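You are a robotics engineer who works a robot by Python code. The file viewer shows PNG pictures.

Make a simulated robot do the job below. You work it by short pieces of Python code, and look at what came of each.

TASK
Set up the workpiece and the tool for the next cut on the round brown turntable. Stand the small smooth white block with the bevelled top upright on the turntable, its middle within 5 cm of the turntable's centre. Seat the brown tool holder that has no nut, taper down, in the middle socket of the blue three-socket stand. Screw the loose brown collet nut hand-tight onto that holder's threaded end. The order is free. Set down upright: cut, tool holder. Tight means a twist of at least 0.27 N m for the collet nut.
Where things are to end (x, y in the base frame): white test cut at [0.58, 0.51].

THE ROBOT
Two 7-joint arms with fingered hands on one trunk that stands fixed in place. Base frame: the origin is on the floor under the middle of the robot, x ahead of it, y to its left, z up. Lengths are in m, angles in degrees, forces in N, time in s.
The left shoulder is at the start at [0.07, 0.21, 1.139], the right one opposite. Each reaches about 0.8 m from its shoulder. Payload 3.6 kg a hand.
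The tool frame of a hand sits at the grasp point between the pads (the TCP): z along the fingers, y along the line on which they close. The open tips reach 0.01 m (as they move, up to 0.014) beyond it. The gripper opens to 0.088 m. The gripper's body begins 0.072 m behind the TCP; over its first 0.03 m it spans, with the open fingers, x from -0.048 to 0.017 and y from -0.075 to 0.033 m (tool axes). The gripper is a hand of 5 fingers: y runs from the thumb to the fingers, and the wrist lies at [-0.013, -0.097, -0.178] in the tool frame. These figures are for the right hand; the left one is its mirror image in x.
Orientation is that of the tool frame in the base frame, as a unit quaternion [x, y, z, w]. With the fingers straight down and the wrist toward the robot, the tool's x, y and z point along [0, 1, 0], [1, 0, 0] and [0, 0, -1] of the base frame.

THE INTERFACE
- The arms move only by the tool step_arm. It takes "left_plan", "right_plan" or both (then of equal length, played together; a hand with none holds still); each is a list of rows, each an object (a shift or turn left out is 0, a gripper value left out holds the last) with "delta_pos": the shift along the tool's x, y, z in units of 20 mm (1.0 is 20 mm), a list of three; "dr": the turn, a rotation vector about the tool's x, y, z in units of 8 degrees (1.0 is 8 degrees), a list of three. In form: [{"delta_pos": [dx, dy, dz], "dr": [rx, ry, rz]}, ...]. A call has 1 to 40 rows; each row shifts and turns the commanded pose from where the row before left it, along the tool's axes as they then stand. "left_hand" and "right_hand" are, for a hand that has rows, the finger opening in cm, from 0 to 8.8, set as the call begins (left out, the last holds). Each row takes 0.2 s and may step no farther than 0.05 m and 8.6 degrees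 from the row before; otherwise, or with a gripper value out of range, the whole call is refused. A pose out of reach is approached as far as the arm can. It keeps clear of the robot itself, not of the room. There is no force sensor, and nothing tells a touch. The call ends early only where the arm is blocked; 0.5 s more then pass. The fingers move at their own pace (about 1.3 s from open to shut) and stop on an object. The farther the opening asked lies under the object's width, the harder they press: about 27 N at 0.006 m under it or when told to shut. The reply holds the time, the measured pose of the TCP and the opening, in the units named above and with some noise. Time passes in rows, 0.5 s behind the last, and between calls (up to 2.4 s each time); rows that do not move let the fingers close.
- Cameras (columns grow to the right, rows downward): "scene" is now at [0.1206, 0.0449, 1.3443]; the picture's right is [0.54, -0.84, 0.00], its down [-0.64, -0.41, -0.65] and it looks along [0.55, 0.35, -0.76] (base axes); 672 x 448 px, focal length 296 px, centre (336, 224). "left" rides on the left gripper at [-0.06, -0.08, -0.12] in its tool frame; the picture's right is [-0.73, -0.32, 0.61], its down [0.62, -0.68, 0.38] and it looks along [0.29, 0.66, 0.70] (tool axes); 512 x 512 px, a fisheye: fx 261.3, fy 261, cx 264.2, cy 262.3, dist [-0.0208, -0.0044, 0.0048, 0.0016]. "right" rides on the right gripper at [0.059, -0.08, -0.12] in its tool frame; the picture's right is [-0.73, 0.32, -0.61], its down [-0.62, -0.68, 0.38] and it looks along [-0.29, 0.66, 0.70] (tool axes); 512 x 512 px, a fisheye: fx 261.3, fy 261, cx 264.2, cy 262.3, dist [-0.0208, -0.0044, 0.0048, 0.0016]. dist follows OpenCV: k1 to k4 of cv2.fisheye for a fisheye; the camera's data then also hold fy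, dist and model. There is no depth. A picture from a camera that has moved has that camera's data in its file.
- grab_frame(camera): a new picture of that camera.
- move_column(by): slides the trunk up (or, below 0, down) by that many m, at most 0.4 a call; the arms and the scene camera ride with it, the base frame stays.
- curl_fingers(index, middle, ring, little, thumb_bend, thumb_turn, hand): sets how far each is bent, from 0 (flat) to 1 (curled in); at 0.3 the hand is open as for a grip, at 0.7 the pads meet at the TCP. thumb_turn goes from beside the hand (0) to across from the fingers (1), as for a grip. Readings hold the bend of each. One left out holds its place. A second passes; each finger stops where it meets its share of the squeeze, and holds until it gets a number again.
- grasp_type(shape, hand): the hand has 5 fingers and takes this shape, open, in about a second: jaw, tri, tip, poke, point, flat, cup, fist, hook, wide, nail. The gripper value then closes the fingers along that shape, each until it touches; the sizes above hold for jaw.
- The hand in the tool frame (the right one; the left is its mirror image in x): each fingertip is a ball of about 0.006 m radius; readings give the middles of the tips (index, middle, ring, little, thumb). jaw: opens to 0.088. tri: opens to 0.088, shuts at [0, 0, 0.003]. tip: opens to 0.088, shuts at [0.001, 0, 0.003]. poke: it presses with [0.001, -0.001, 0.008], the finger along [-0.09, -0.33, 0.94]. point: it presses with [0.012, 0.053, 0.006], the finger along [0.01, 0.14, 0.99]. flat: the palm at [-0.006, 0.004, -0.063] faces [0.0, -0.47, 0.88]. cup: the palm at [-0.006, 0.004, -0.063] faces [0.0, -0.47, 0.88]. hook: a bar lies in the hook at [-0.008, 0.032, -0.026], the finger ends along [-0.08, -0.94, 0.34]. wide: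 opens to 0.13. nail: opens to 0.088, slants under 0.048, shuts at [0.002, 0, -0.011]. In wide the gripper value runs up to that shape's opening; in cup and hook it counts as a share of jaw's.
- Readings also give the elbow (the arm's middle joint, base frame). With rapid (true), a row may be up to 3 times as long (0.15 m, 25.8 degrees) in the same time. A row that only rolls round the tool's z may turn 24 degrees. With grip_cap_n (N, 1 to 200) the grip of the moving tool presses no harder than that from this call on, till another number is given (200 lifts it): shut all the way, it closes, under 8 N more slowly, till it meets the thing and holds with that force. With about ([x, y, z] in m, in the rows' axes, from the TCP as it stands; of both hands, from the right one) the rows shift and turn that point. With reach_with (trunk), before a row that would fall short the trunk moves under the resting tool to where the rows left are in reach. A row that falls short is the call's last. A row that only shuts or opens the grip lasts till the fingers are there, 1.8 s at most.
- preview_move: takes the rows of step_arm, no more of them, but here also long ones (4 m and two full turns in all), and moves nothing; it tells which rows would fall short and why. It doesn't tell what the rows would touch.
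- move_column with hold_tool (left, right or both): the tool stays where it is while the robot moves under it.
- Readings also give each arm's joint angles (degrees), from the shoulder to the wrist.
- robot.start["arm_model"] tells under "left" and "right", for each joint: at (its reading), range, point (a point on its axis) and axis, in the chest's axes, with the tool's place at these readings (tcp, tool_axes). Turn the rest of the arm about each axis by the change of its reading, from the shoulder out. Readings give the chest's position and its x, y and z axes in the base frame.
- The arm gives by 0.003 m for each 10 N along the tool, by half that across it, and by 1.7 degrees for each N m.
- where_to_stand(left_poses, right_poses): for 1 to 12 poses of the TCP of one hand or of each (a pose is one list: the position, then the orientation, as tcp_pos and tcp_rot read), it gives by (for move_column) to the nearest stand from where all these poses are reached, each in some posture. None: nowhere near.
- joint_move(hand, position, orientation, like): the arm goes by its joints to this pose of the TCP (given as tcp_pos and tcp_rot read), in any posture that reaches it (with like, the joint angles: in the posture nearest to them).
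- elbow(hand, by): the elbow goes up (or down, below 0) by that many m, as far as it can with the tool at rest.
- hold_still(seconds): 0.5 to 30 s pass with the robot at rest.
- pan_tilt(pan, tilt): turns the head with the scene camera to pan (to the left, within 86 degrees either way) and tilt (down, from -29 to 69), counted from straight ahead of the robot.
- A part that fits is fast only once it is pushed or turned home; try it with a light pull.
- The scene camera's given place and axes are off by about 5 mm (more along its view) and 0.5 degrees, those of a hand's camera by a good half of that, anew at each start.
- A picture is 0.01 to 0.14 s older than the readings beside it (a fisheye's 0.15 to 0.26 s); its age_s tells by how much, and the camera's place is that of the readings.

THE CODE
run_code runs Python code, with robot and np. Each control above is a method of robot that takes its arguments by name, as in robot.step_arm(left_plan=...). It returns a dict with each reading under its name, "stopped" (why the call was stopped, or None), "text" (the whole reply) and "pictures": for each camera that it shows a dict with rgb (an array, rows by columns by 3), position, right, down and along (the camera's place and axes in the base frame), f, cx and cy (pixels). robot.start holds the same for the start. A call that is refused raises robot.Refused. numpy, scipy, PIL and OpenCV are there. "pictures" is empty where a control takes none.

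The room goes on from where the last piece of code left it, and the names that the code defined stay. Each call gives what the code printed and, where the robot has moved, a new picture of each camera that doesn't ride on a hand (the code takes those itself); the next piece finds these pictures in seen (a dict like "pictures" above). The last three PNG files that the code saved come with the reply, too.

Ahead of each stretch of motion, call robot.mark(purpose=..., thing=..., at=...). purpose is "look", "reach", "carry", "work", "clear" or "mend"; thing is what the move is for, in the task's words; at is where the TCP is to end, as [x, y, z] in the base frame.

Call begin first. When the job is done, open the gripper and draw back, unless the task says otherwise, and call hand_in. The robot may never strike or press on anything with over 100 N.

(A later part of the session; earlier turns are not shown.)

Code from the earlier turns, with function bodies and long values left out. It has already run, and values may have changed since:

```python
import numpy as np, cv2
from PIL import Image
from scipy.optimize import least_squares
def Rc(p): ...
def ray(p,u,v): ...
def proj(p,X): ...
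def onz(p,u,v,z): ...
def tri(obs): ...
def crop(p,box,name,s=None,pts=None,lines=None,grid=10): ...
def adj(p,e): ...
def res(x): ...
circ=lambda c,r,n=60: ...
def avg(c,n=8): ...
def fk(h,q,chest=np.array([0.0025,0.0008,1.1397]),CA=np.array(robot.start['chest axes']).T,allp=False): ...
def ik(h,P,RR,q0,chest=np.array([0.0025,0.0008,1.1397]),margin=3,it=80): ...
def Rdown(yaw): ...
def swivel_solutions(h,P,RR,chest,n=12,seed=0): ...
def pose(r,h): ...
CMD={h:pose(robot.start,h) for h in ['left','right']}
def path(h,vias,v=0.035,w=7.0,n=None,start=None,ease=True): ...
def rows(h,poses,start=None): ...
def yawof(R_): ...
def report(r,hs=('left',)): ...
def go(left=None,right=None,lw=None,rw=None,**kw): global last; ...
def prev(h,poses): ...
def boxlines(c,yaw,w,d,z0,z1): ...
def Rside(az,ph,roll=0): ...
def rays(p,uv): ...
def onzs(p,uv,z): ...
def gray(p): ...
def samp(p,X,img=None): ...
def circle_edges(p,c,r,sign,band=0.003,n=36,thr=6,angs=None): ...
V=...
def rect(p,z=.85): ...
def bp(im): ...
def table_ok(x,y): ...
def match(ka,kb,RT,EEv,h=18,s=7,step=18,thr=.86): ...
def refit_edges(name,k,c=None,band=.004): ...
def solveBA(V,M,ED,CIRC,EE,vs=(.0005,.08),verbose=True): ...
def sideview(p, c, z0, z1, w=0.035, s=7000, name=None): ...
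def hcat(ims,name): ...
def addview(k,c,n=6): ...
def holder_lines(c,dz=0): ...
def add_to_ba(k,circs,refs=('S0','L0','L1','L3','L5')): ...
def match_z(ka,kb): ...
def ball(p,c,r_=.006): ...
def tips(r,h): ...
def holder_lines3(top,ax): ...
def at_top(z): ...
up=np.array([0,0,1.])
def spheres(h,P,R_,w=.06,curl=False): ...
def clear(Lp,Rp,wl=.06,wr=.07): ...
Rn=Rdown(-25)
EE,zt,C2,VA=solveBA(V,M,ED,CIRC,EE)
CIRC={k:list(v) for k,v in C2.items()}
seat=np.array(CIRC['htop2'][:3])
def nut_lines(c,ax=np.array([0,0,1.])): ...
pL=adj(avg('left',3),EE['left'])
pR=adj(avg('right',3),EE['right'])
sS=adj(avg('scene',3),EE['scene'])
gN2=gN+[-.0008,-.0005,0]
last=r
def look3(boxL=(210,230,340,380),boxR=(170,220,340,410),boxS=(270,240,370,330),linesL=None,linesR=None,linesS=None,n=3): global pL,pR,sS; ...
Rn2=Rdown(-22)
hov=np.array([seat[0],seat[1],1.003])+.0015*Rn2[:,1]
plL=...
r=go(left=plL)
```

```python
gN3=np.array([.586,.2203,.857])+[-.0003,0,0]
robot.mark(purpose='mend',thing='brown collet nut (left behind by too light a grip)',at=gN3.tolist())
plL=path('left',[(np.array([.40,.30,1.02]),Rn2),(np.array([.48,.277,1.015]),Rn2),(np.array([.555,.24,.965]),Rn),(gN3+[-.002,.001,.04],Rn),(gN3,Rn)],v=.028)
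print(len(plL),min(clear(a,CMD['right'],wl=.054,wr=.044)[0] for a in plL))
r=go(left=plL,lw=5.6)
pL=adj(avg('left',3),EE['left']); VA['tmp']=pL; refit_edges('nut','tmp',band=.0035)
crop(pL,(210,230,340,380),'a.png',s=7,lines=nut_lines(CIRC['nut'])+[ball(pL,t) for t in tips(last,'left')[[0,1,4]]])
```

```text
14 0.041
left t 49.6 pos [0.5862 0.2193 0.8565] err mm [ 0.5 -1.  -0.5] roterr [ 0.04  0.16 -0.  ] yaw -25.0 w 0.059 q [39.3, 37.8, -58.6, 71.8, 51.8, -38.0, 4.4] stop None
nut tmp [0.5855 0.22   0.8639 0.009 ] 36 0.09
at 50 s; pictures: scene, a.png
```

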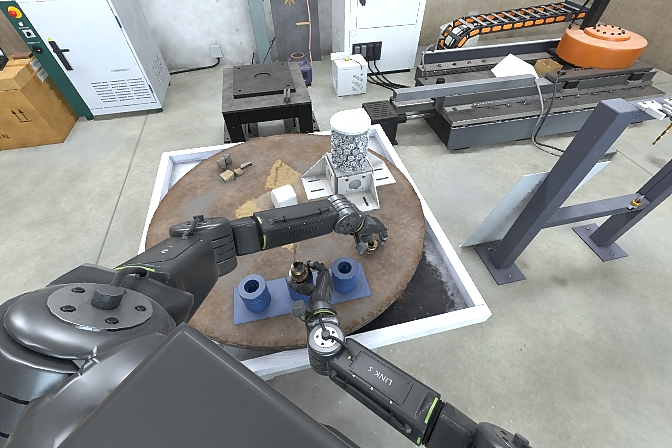

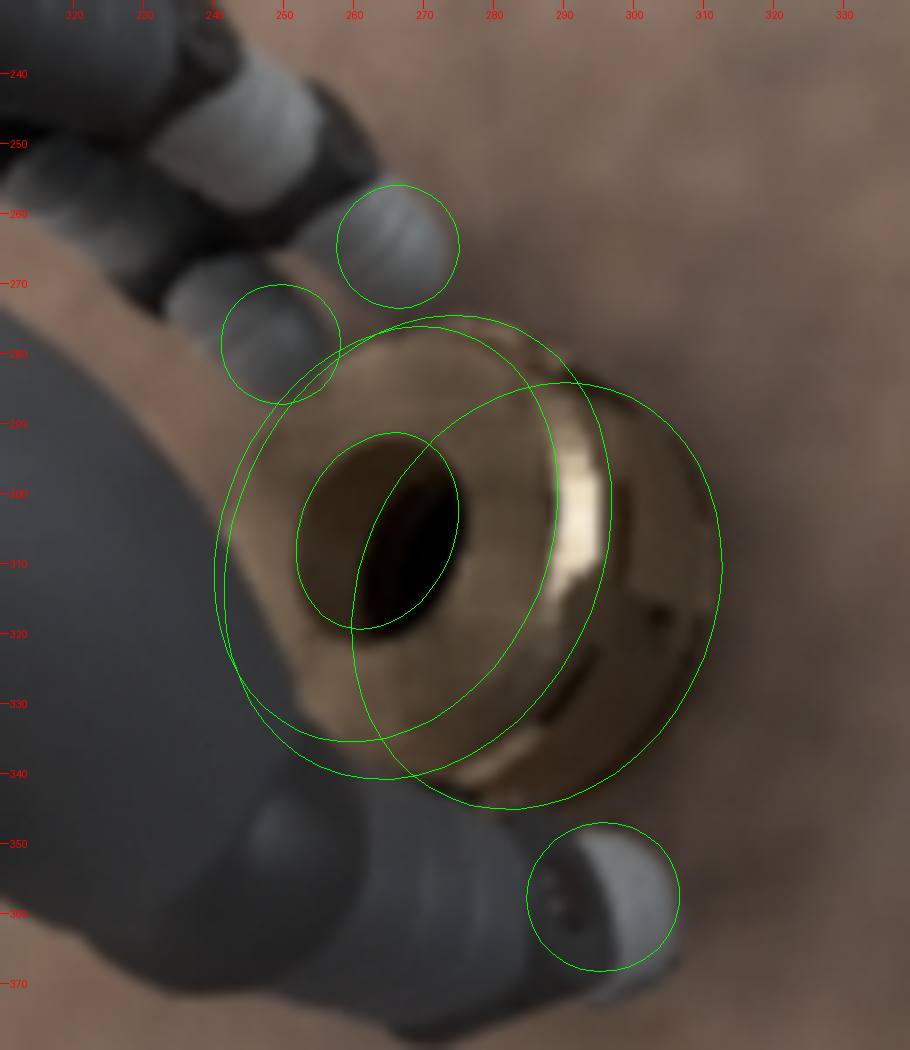

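```python
robot.mark(purpose='reach',thing='brown collet nut',at=gN3.tolist())
r=go(left=[(gN3,Rn)]*6,lw=2.8,grip_cap_n=16); print(r['left_fingertips'],r['left_bend'])
pL=adj(avg('left',3),EE['left']); VA['tmp']=pL; refit_edges('nut','tmp',band=.0035)
crop(pL,(210,230,340,380),'a.png',s=7,lines=nut_lines(CIRC['nut'])+[ball(pL,t) for t in tips(last,'left')[[0,1,4]]])
```

```text
left t 51.5 pos [0.5864 0.2194 0.8564] err mm [ 0.7 -0.9 -0.6] roterr [ 0.16 -0.04 -0.  ] yaw -25.0 w 0.0312 q [39.3, 37.8, -58.6, 71.8, 51.6, -37.9, 4.4] stop None
[[-0.0067, 0.0206, 0.0032], [0.0068, 0.0202, 0.0029], [0.0211, -0.0065, -0.0529], [0.0306, -0.0055, -0.0576], [0.0002, -0.0269, 0.003]] [0.56, 0.57, 1.0, 1.0, 0.55, 1.0]
nut tmp [0.5843 0.2213 0.8639 0.0091] 36 0.24
at 52 s; pictures: scene, a.png
```

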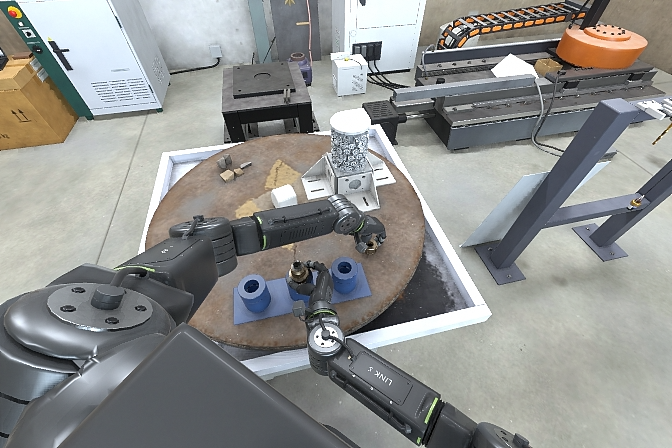

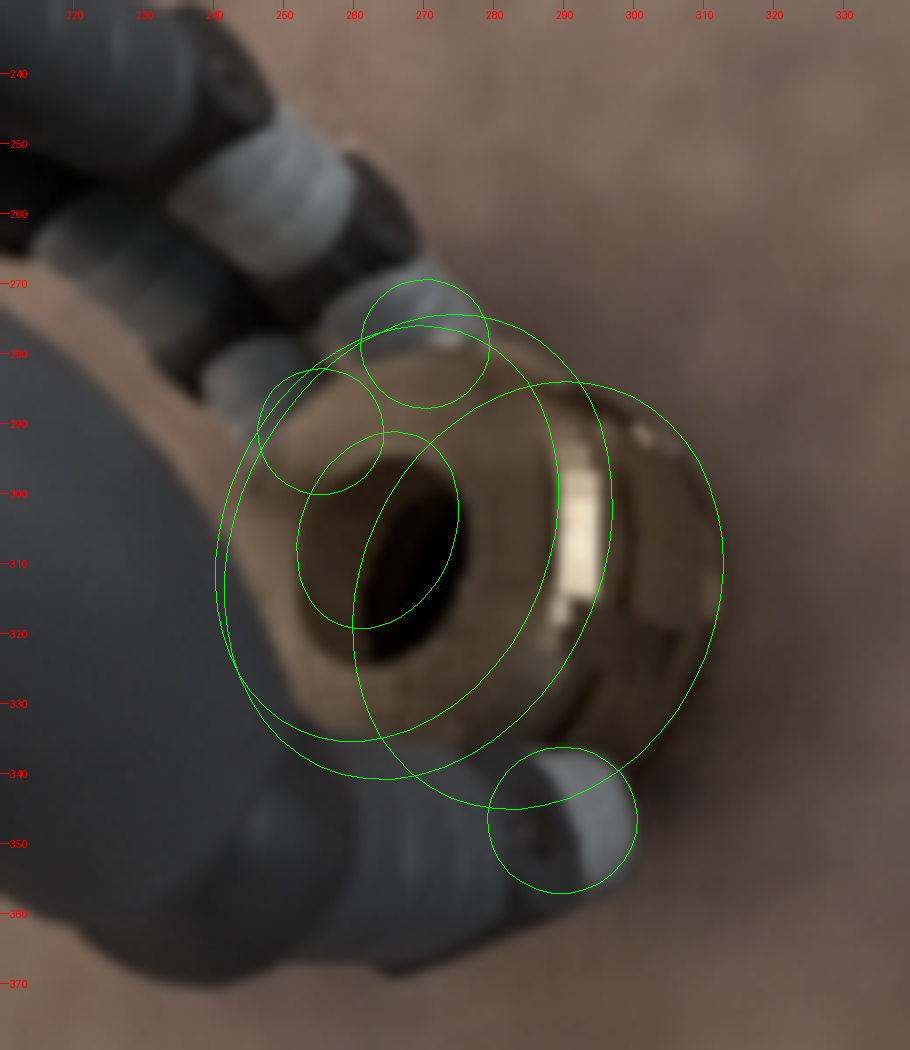

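```python
robot.mark(purpose='carry',thing='brown collet nut',at=[seat[0],seat[1],.98])
hov=np.array([.3732,.3033,1.0])+.003*Rn2[:,1]
plL=path('left',[(gN3+[-.003,.002,.05],Rn),(np.array([.54,.25,.985]),Rn),(np.array([.45,.29,1.022]),Rn2),(hov+[.012,0,.012],Rn2),(hov,Rn2)],v=.025)
r=go(left=plL[:3]); print(r['left_fingertips'])
p=adj(avg('left',1),EE['left']); g_=gray(p); print(g_[300:318,257:270].mean(),g_[288:293,262:280].mean())
crop(p,(210,230,340,380),'d.png',s=7)
P,R_=pose(r,'left'); VA['tmp']=p; e=refit_edges('nut','tmp',c=[*(P+R_@np.array([0,-.003,-.0075])),.0088],band=.0035)
held=g_[300:318,257:270].mean()<0.6*g_[288:293,262:280].mean()
print('held',held)
if held:
    r=go(left=plL[3:]); print(r['left_fingertips'],r['left_bend'])
    look3(boxL=(220,250,370,390),boxR=(110,150,300,360),boxS=(255,220,345,310),n=5)
```

```text
left t 52.7 pos [0.5828 0.2207 0.9057] err mm [-0.  -1.5 -0. ] roterr [ 0.16 -0.04 -0.  ] yaw -25.0 w 0.0308 q [41.5, 43.0, -58.4, 82.0, 51.1, -44.0, 10.0] stop None
[[-0.0071, 0.0218, 0.0028], [0.008, 0.0206, 0.0036], [0.02, -0.0035, -0.0551], [0.0306, -0.0042, -0.0596], [0.0002, -0.0269, 0.003]]
33.870370370370374 78.23703703703704
nut tmp [0.5789 0.2232 0.9132 0.0091] 26 0.49
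held True
left t 56.0 pos [0.3767 0.3029 1.0002] err mm [0.7 0.7 0.2] roterr [-0.1  -0.06 -0.27] yaw -22.3 w 0.03 q [21.9, 92.1, -55.0, 132.7, 40.4, -33.2, 42.7] stop None
[[-0.0089, 0.0197, 0.0029], [0.008, 0.0206, 0.0036], [0.02, -0.0035, -0.0551], [0.0306, -0.0042, -0.0596], [0.0001, -0.0259, 0.0016]] [0.57, 0.57, 1.0, 1.0, 0.55, 1.0]
at 56 s; pictures: scene, a.png, b.png, c.png
```

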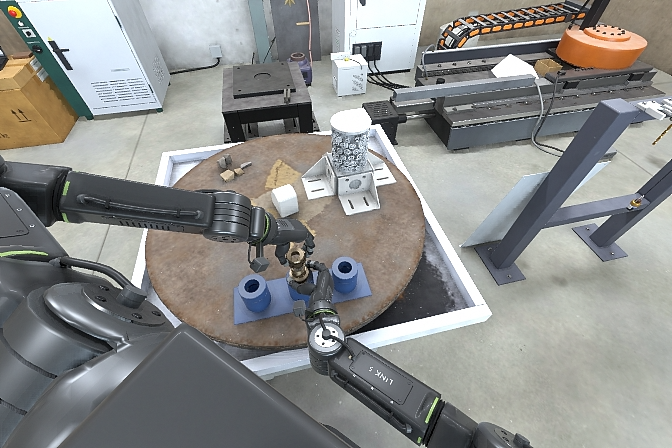

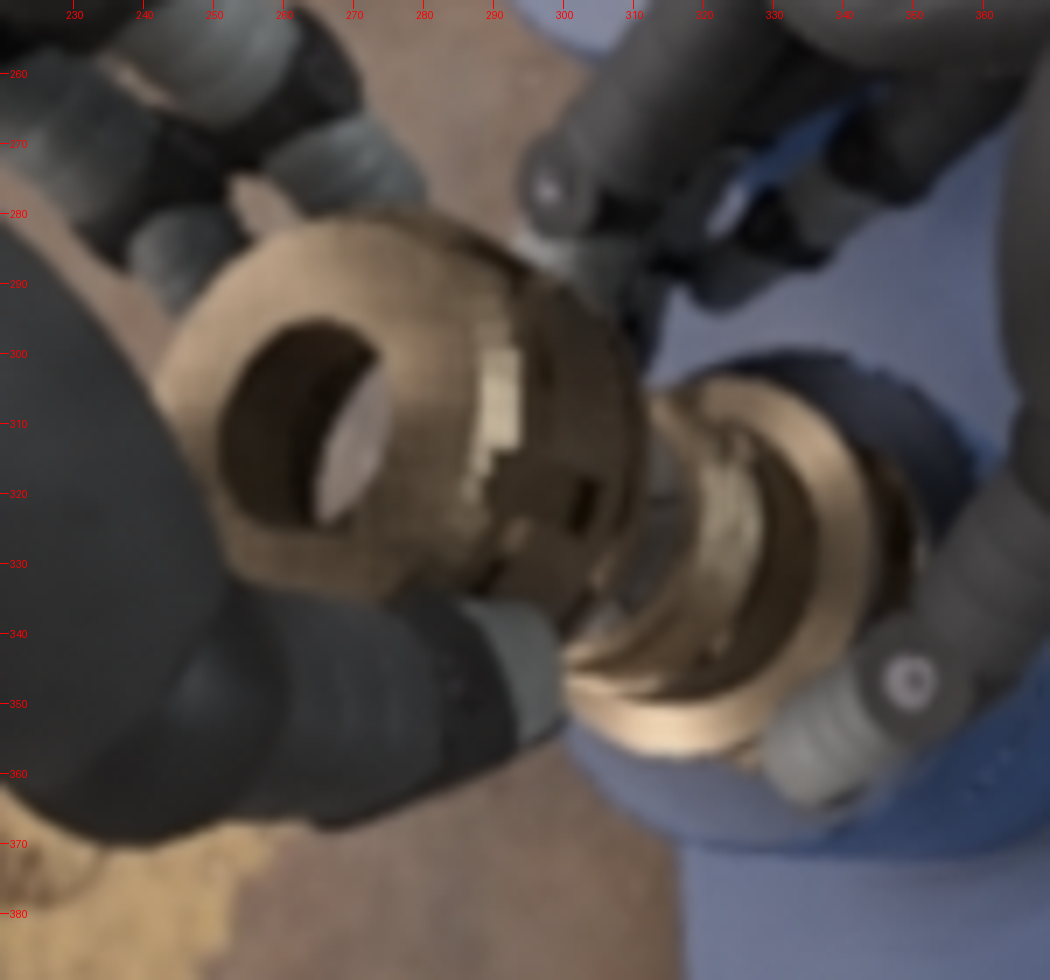

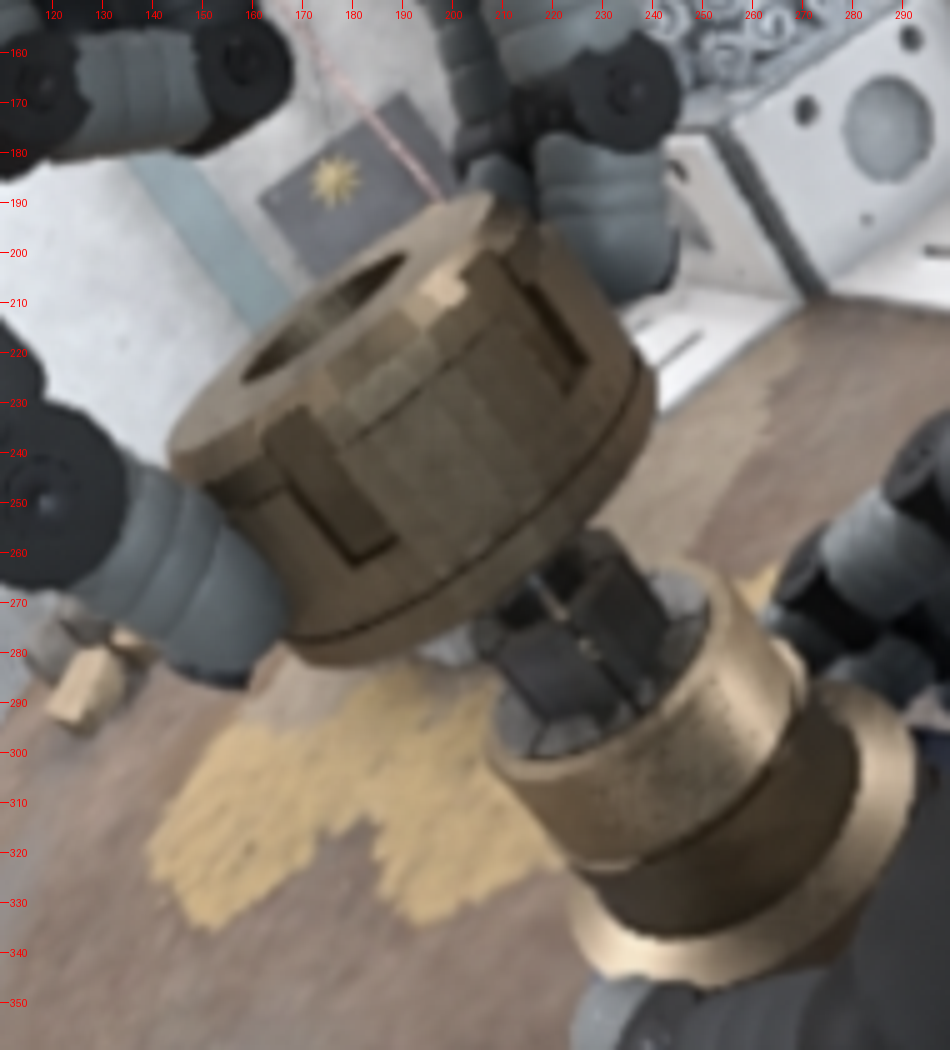

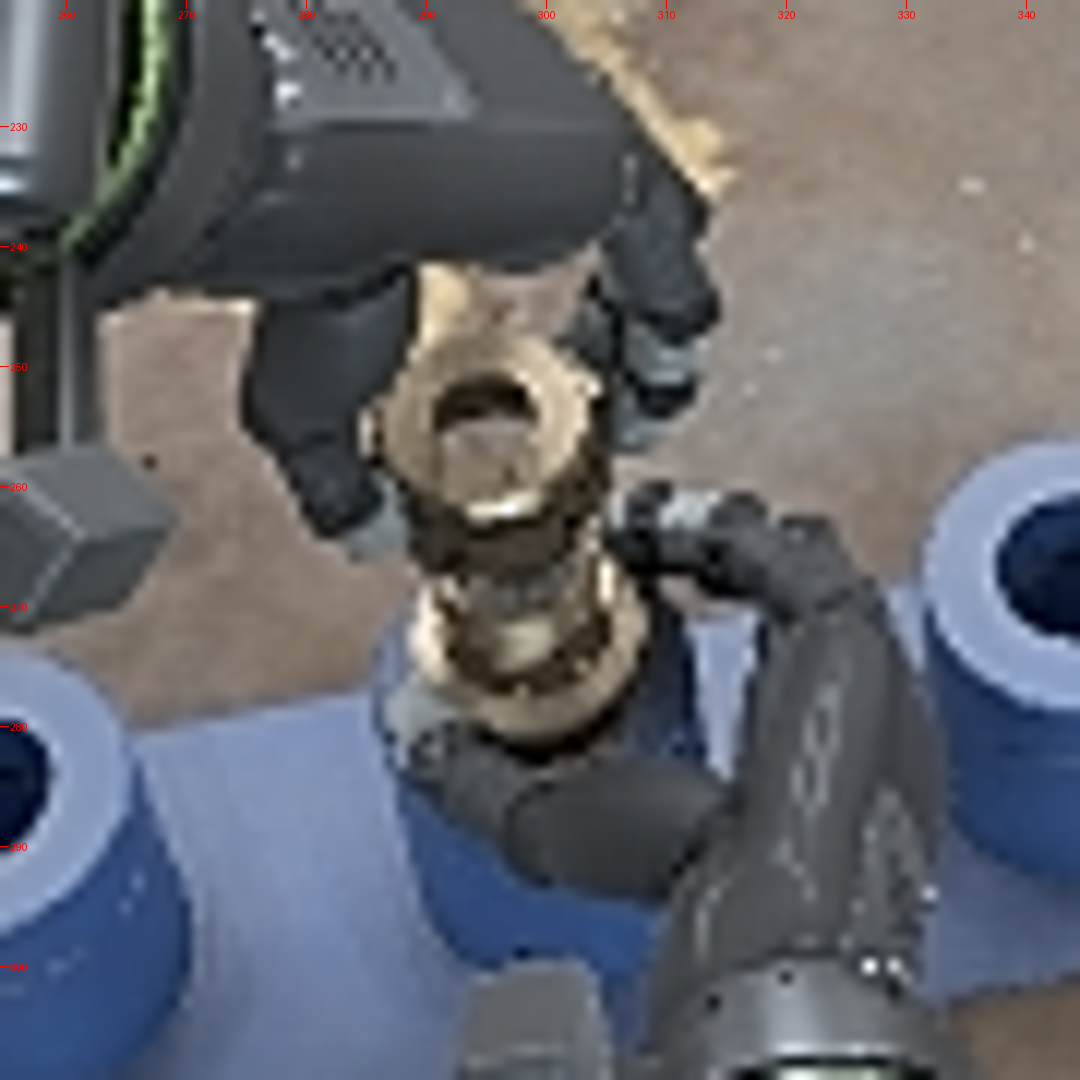

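```python
V['L15']=('left',None)
del V['L15']
pL15,pR15,sS15=pL,pR,sS
nt,er=tri([(pR,174.3,213.3),(pL,263.1,309.8)]); print('nut top',nt,er, 'scene',proj(sS,nt))
pR14,pL14=VA['R14'],VA['L14']
ht,er=tri([(pR14,217.6,268.0),(pL14,293.7,318.7)]); print('holder top',ht,er)
print(pR['position'],pR14['position'],pL['position'],pL14['position'])
hcat([sideview(pR,ht,.925,1.02,s=9000,w=.04),sideview(pL,ht,.90,1.04,s=6000,w=.04)],'a.png')
def nut_lines(c,ax=np.array([0,0,1.])):
    u=np.cross(ax,[1,0,0]);u/=np.linalg.norm(u);v=np.cross(ax,u)
    return [[np.array(c[:3])-ax*d+r_*(u*np.cos(a)+v*np.sin(a)) for a in np.linspace(0,2*np.pi,50)] for d,r_ in [(0,.009),(0,.018),(.0195,.0207),(.0228,.0195)]]
crop(pR,(130,170,300,350),'b.png',s=6,lines=nut_lines(nt)+holder_lines3(ht,up)[:5])
crop(pL,(230,260,370,370),'c.png',s=8,lines=nut_lines(nt)+holder_lines3(ht,up)[2:5])
```

```text
nut top [0.3738 0.3041 1.0072] [array([-0.2,  0.4]), array([-0.1, -0.3])] scene [[295.1884 254.3196]]
holder top [0.3747 0.3041 0.9731] [array([-0.3,  0.5]), array([-0.2, -0.4])]
[0.2912 0.2272 1.0281] [0.2912 0.227  1.0281] [0.2769 0.2777 1.1212] [0.2747 0.2779 1.1249]
at 56 s; pictures: a.png, b.png, c.png
```

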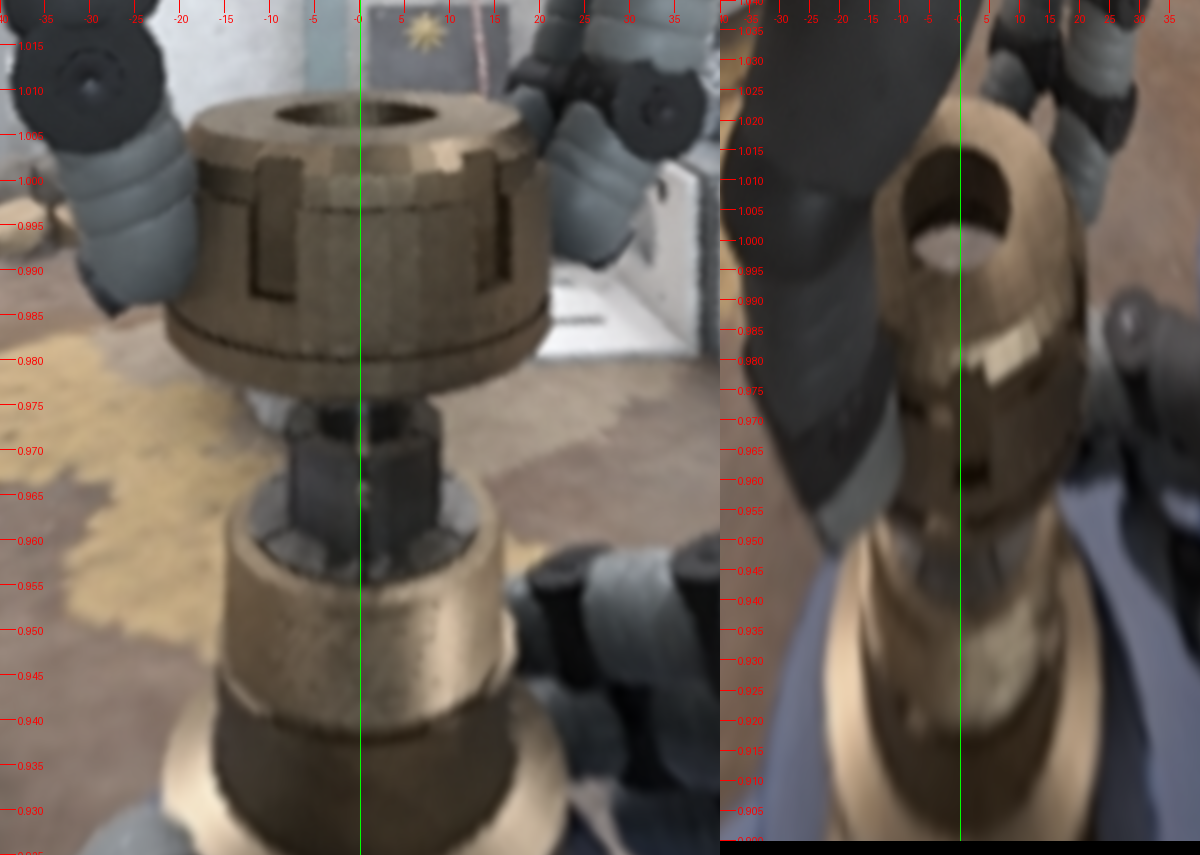

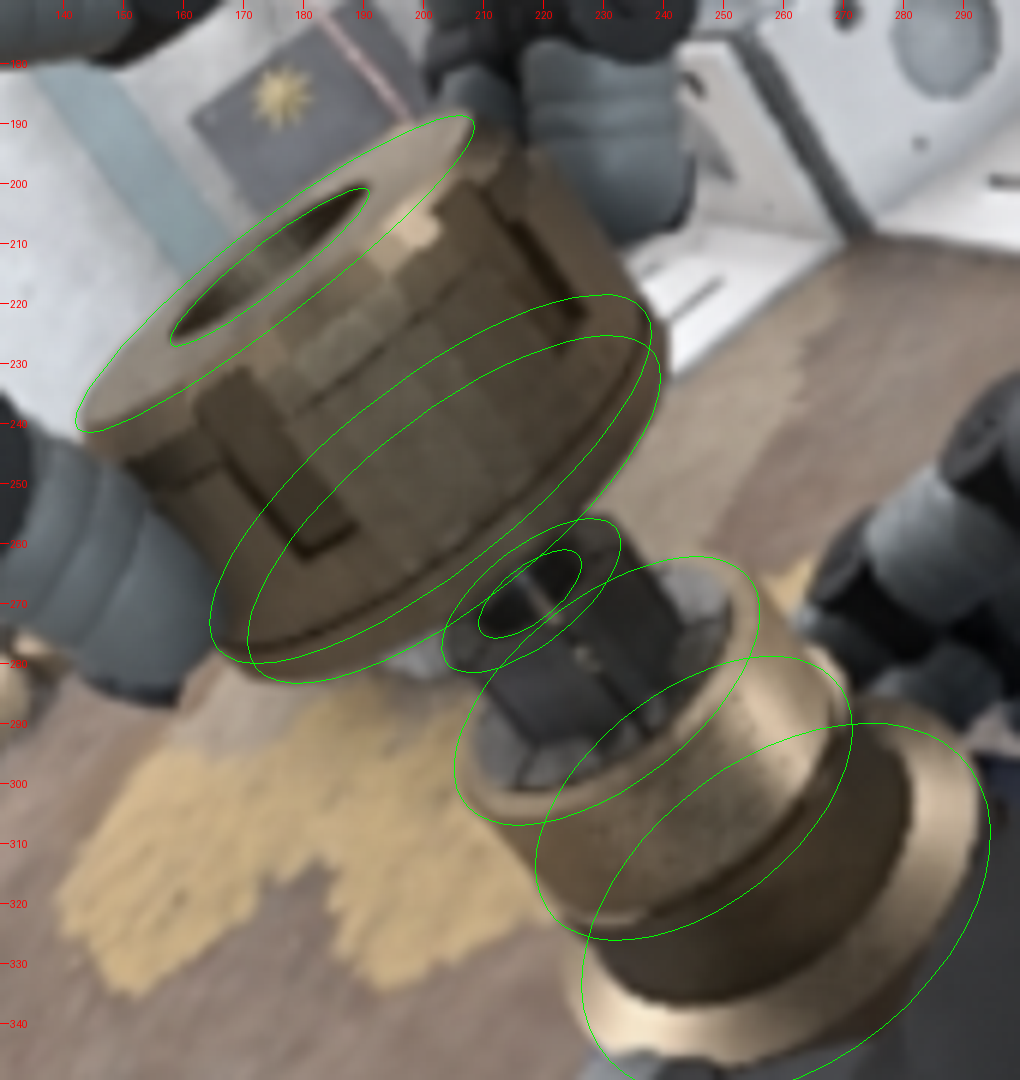

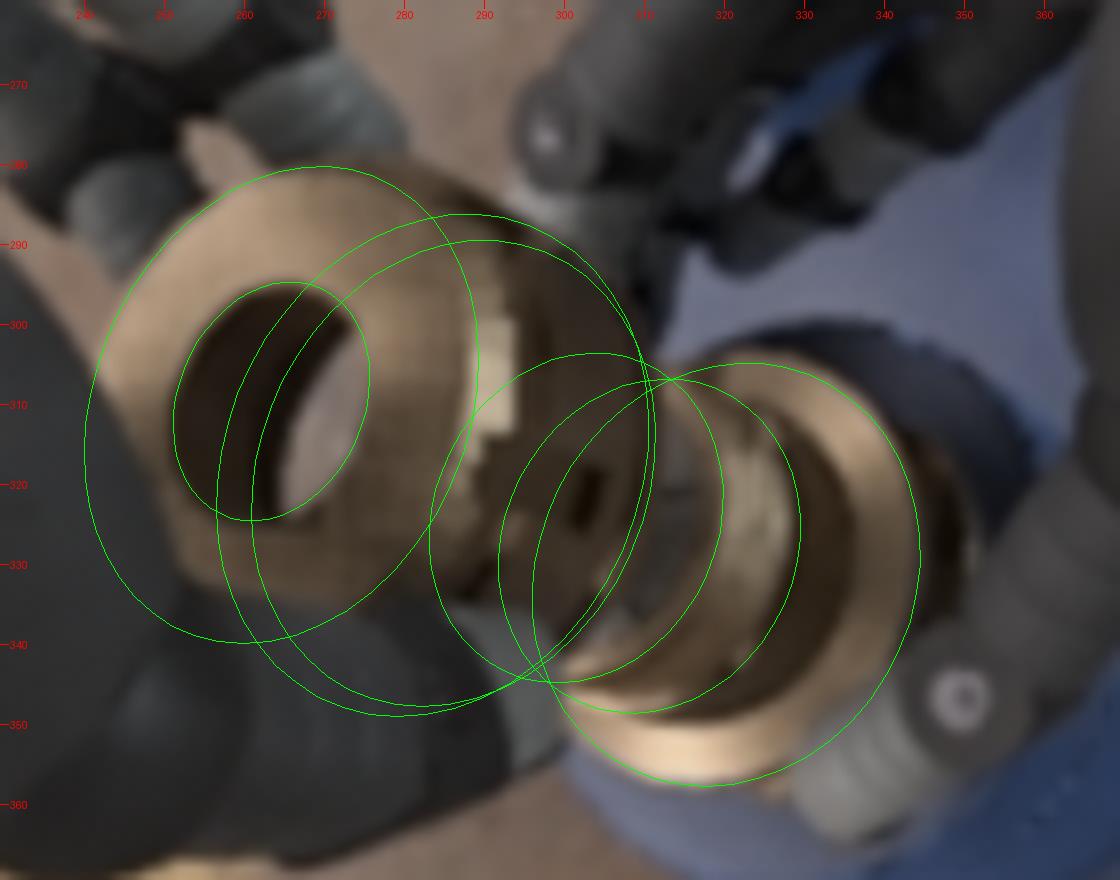

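```python
Pc,Rc_=CMD['left']; P15=Pc.copy()
r=go(left=path('left',[(Pc+[.0007,-.0001,-.006],Rc_),(Pc+[.0007,-.0001,-.022],Rc_)],n=7)); print(r['left_fingertips'],r['left_bend'])
AX=ht.copy()
pRref=pR15
def side(n=3,name='a.png',extra=True):
    global pL,pR
    q=avg('right',n); pR=dict(pRref); pR['rgb']=q['rgb']; pR['rgbf']=q['rgbf']; pL=adj(avg('left',n),EE['left'])
    im=sideview(pR,AX,.915,1.005,s=9000,w=.045)
    if name: hcat([im,crop(pL,(225,250,345,370),None,s=6)],name)
    return im
side()
```

```text
left t 58.9 pos [0.3753 0.3015 0.9776] err mm [-1.4 -0.6 -0.4] roterr [-0.1  -0.06 -0.27] yaw -22.3 w 0.0308 q [20.1, 89.4, -56.6, 130.4, 35.4, -32.2, 44.8] stop None
[[-0.0085, 0.0199, 0.0031], [0.008, 0.0206, 0.0036], [0.02, -0.0035, -0.0551], [0.0306, -0.0042, -0.0596], [-0.0001, -0.0269, 0.0033]] [0.57, 0.57, 1.0, 1.0, 0.55, 1.0]
at 59 s; pictures: scene, a.png
```

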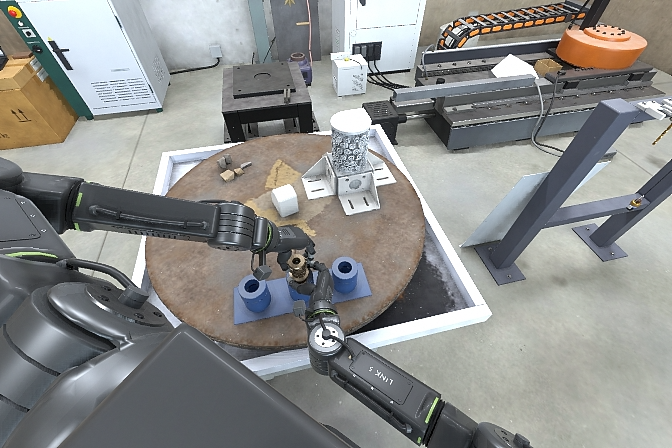

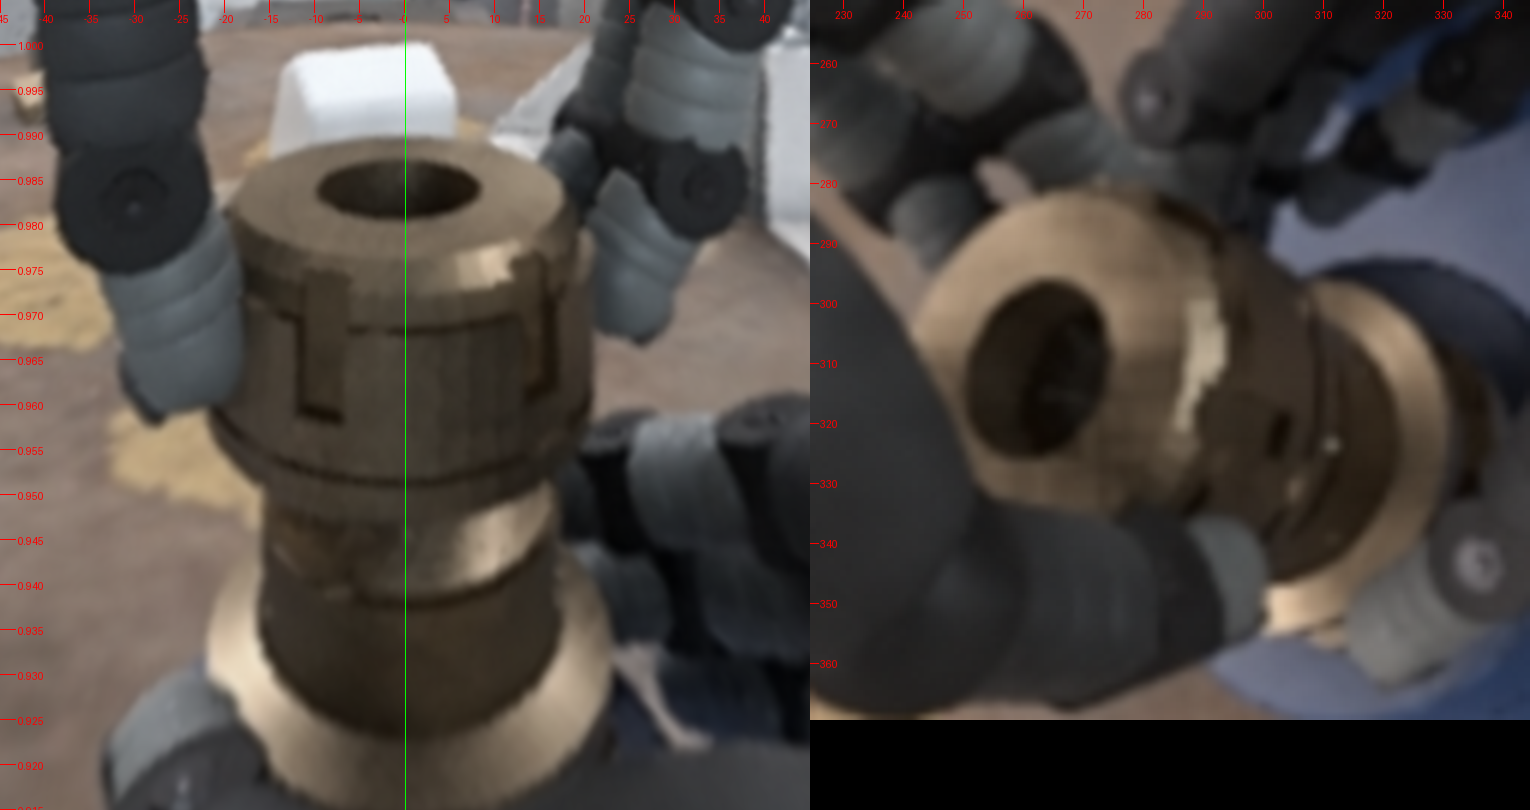

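```python
Pc,Rc_=CMD['left']; tdir=np.array([np.cos(np.radians(-47)),np.sin(np.radians(-47)),0])
def nut_meas(z0):
    # hole of the nut in the right camera: lateral offset and height on the holder's axis
    d=np.array([AX[0],AX[1],0])-pR['position']*[1,1,0]; d/=np.linalg.norm(d); t=np.array([d[1],-d[0],0])
    c=np.array([AX[0],AX[1],z0]); 
    for it in range(3):
        e=circle_edges(pR,c,.009,1,band=.005 if it==0 else .003,thr=8)
        f=lambda x:np.linalg.norm(onzs(pR,e,x[1])[:,:2]-(AX[:2]+x[0]*t[:2]),axis=1)-x[2]
        s=least_squares(f,[(c-AX)[:2]@t[:2],c[2],.009],loss='soft_l1',f_scale=.0002); c=np.array([*(AX[:2]+s.x[0]*t[:2]),s.x[1]])
    return s.x,len(e)
print(nut_meas(.984))
r=go(left=path('left',[(Pc+.0009*tdir+[0,0,-.004],Rc_)],n=3)); print(r['left_fingertips'],r['left_bend'])
side(); print(nut_meas(.981))
```

```text
(array([-0.0007,  0.9842,  0.0089]), 36)
left t 59.9 pos [0.3775 0.3021 0.9728] err mm [ 0.2  0.7 -1.2] roterr [-0.1  -0.06 -0.27] yaw -22.3 w 0.0306 q [19.9, 88.5, -56.7, 129.8, 34.6, -32.4, 45.0] stop None
[[-0.0085, 0.0199, 0.0031], [0.008, 0.0206, 0.0036], [0.02, -0.0035, -0.0551], [0.0306, -0.0042, -0.0596], [-0.0003, -0.026, 0.0026]] [0.57, 0.57, 1.0, 1.0, 0.55, 1.0]
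(array([0.0001, 0.9813, 0.0088]), 36)
at 60 s; pictures: scene, a.png
```

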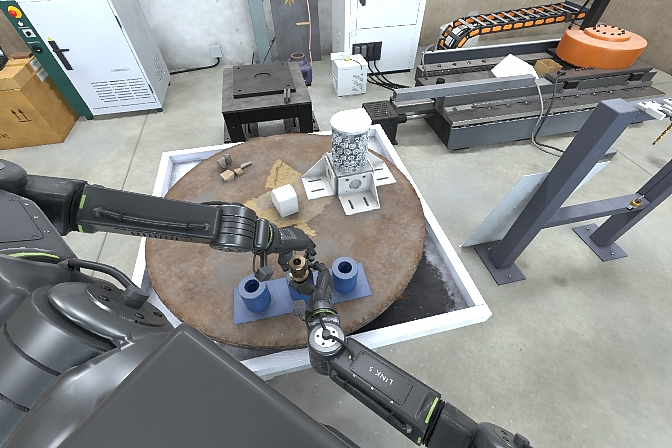

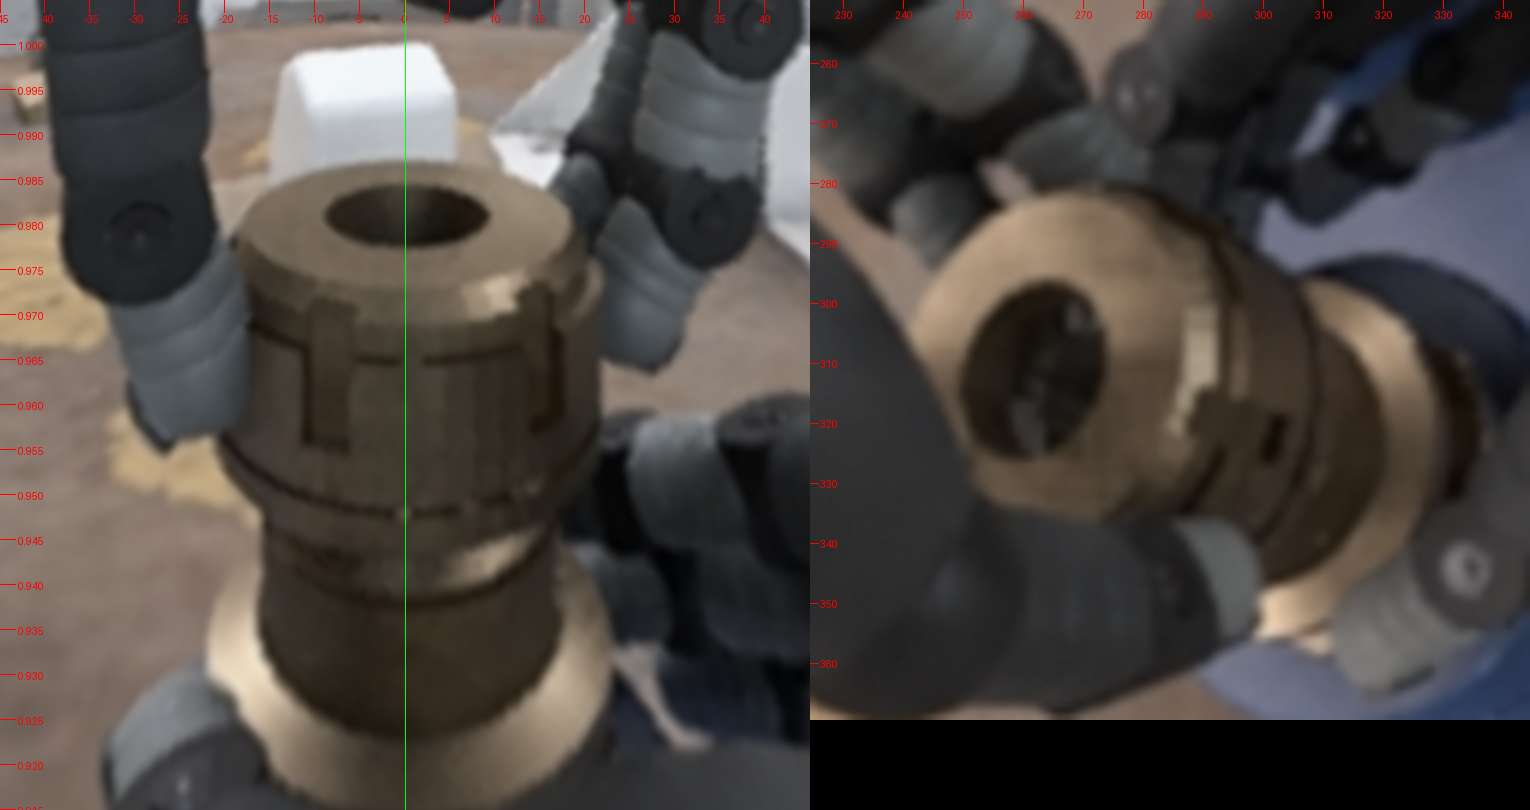

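```python
def nut_inhand():
    P,R_=pose(last,'left'); c=np.array([*(P+R_@np.array([-.0005,-.003,-.0075]))])
    for it in range(3):
        e=circle_edges(pL,c,.009,1,band=.003,thr=5); X=onzs(pL,e,c[2])[:,:2]
        s=least_squares(lambda x:np.linalg.norm(X-x[:2],axis=1)-x[2],[*c[:2],.009],loss='soft_l1',f_scale=.0003); c[:2]=s.x[:2]
    return (R_.T@(c-P)*1000).round(1),proj(pL,c)[0].round(1)
print(nut_inhand())
Pc,Rc_=CMD['left']
r=go(left=path('left',[(Pc+[0,0,-.0025],Rc_)],n=2)); print(r['left_fingertips'],r['left_bend'])
side(); print(nut_meas(.980),nut_inhand())
```

```text
(array([ 0.3, -3.7, -7.5]), array([261.4, 311.2]))
left t 60.7 pos [0.3777 0.3011 0.972 ] err mm [ 0.4 -0.3  0.5] roterr [-0.1  -0.06 -0.27] yaw -22.3 w 0.0311 q [19.7, 88.2, -56.8, 129.5, 34.2, -32.3, 45.1] stop None
[[-0.0064, 0.0196, 0.0039], [0.008, 0.0206, 0.0036], [0.02, -0.0035, -0.0551], [0.0306, -0.0042, -0.0596], [0.0003, -0.0262, 0.0033]] [0.57, 0.57, 1.0, 1.0, 0.55, 1.0]
(array([0.0008, 0.9793, 0.0089]), 36) (array([-0.5, -5.8, -7.5]), array([261.4, 311.4]))
at 61 s; pictures: scene, a.png
```

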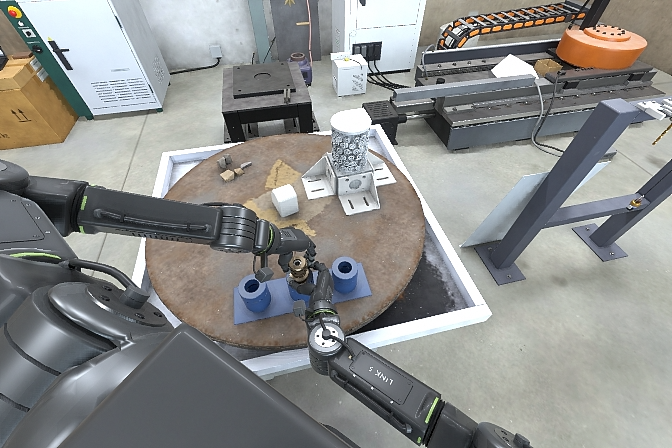

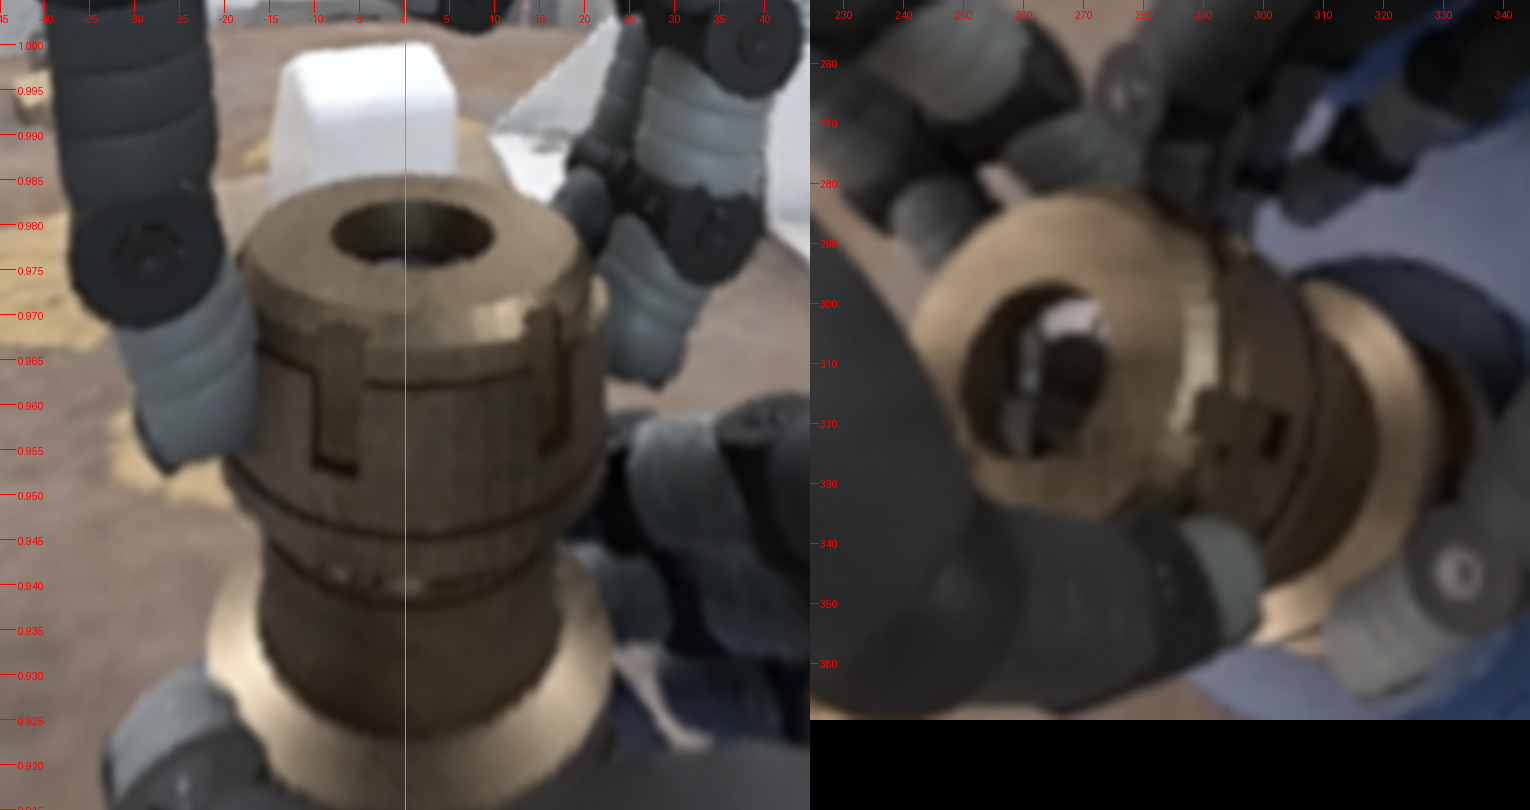

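```python
Pc,Rc_=CMD['left']
r=go(left=path('left',[(Pc+[0,0,-.0025]-.0002*tdir,Rc_)],n=2)); print(r['left_fingertips'],r['left_bend'])
side(); print(nut_meas(.978),nut_inhand())
```

```text
left t 61.3 pos [0.3775 0.3008 0.9689] err mm [ 0.3 -0.8 -0.1] roterr [-0.13 -0.22 -0.27] yaw -22.3 w 0.031 q [19.5, 88.0, -56.9, 129.3, 33.8, -32.1, 45.3] stop None
[[-0.0075, 0.0201, 0.0034], [0.008, 0.0206, 0.0036], [0.02, -0.0035, -0.0551], [0.0306, -0.0042, -0.0596], [0.0003, -0.0262, 0.0033]] [0.57, 0.57, 1.0, 1.0, 0.55, 1.0]
(array([0.0005, 0.9763, 0.009 ]), 36) (array([ 1.2, -5.5, -7.5]), array([261.8, 311.9]))
at 61 s; pictures: scene, a.png
```

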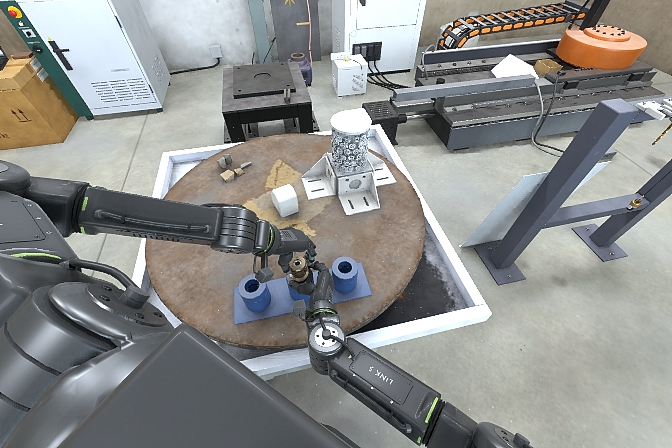

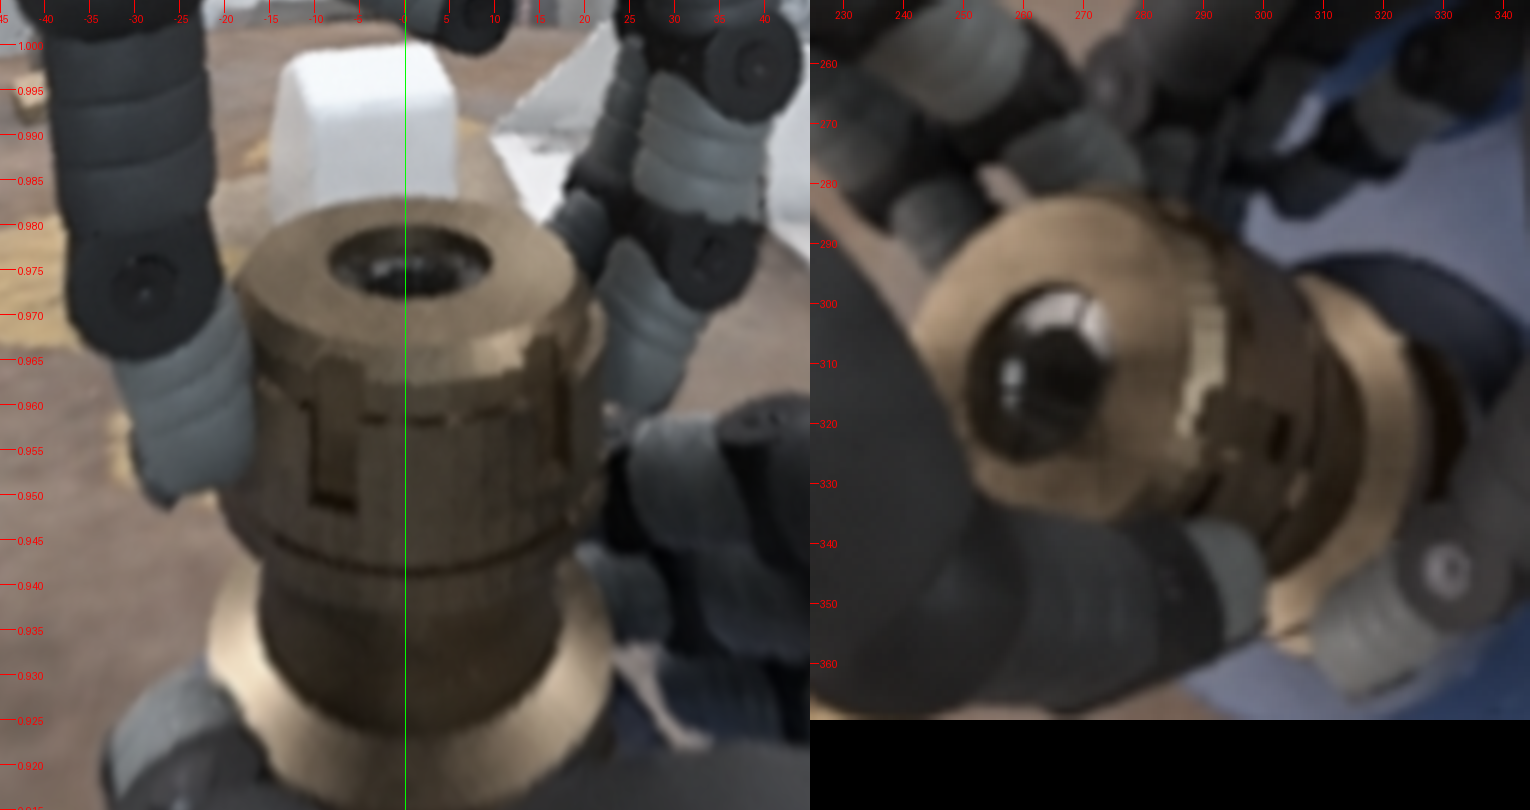

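```python
Pc,Rc_=CMD['left']
r=go(left=path('left',[(Pc+[0,0,-.0025],Rc_)],n=2)); print(r['left_fingertips'],r['left_bend'])
side(); print(nut_meas(.975),nut_inhand())
```

```text
left t 62.0 pos [0.3774 0.3006 0.9685] err mm [ 0.2 -1.   2. ] roterr [-0.13 -0.22 -0.17] yaw -22.2 w 0.031 q [19.5, 87.9, -56.9, 129.2, 33.7, -32.1, 45.3] stop None
[[-0.0075, 0.0201, 0.0034], [0.008, 0.0206, 0.0036], [0.02, -0.0035, -0.0551], [0.0306, -0.0042, -0.0596], [0.0003, -0.0262, 0.0033]] [0.57, 0.58, 1.0, 1.0, 0.55, 1.0]
(array([0.0004, 0.9761, 0.0091]), 36) (array([ 2.2, -5. , -7.5]), array([260.3, 312.3]))
at 62 s; pictures: scene, a.png
```

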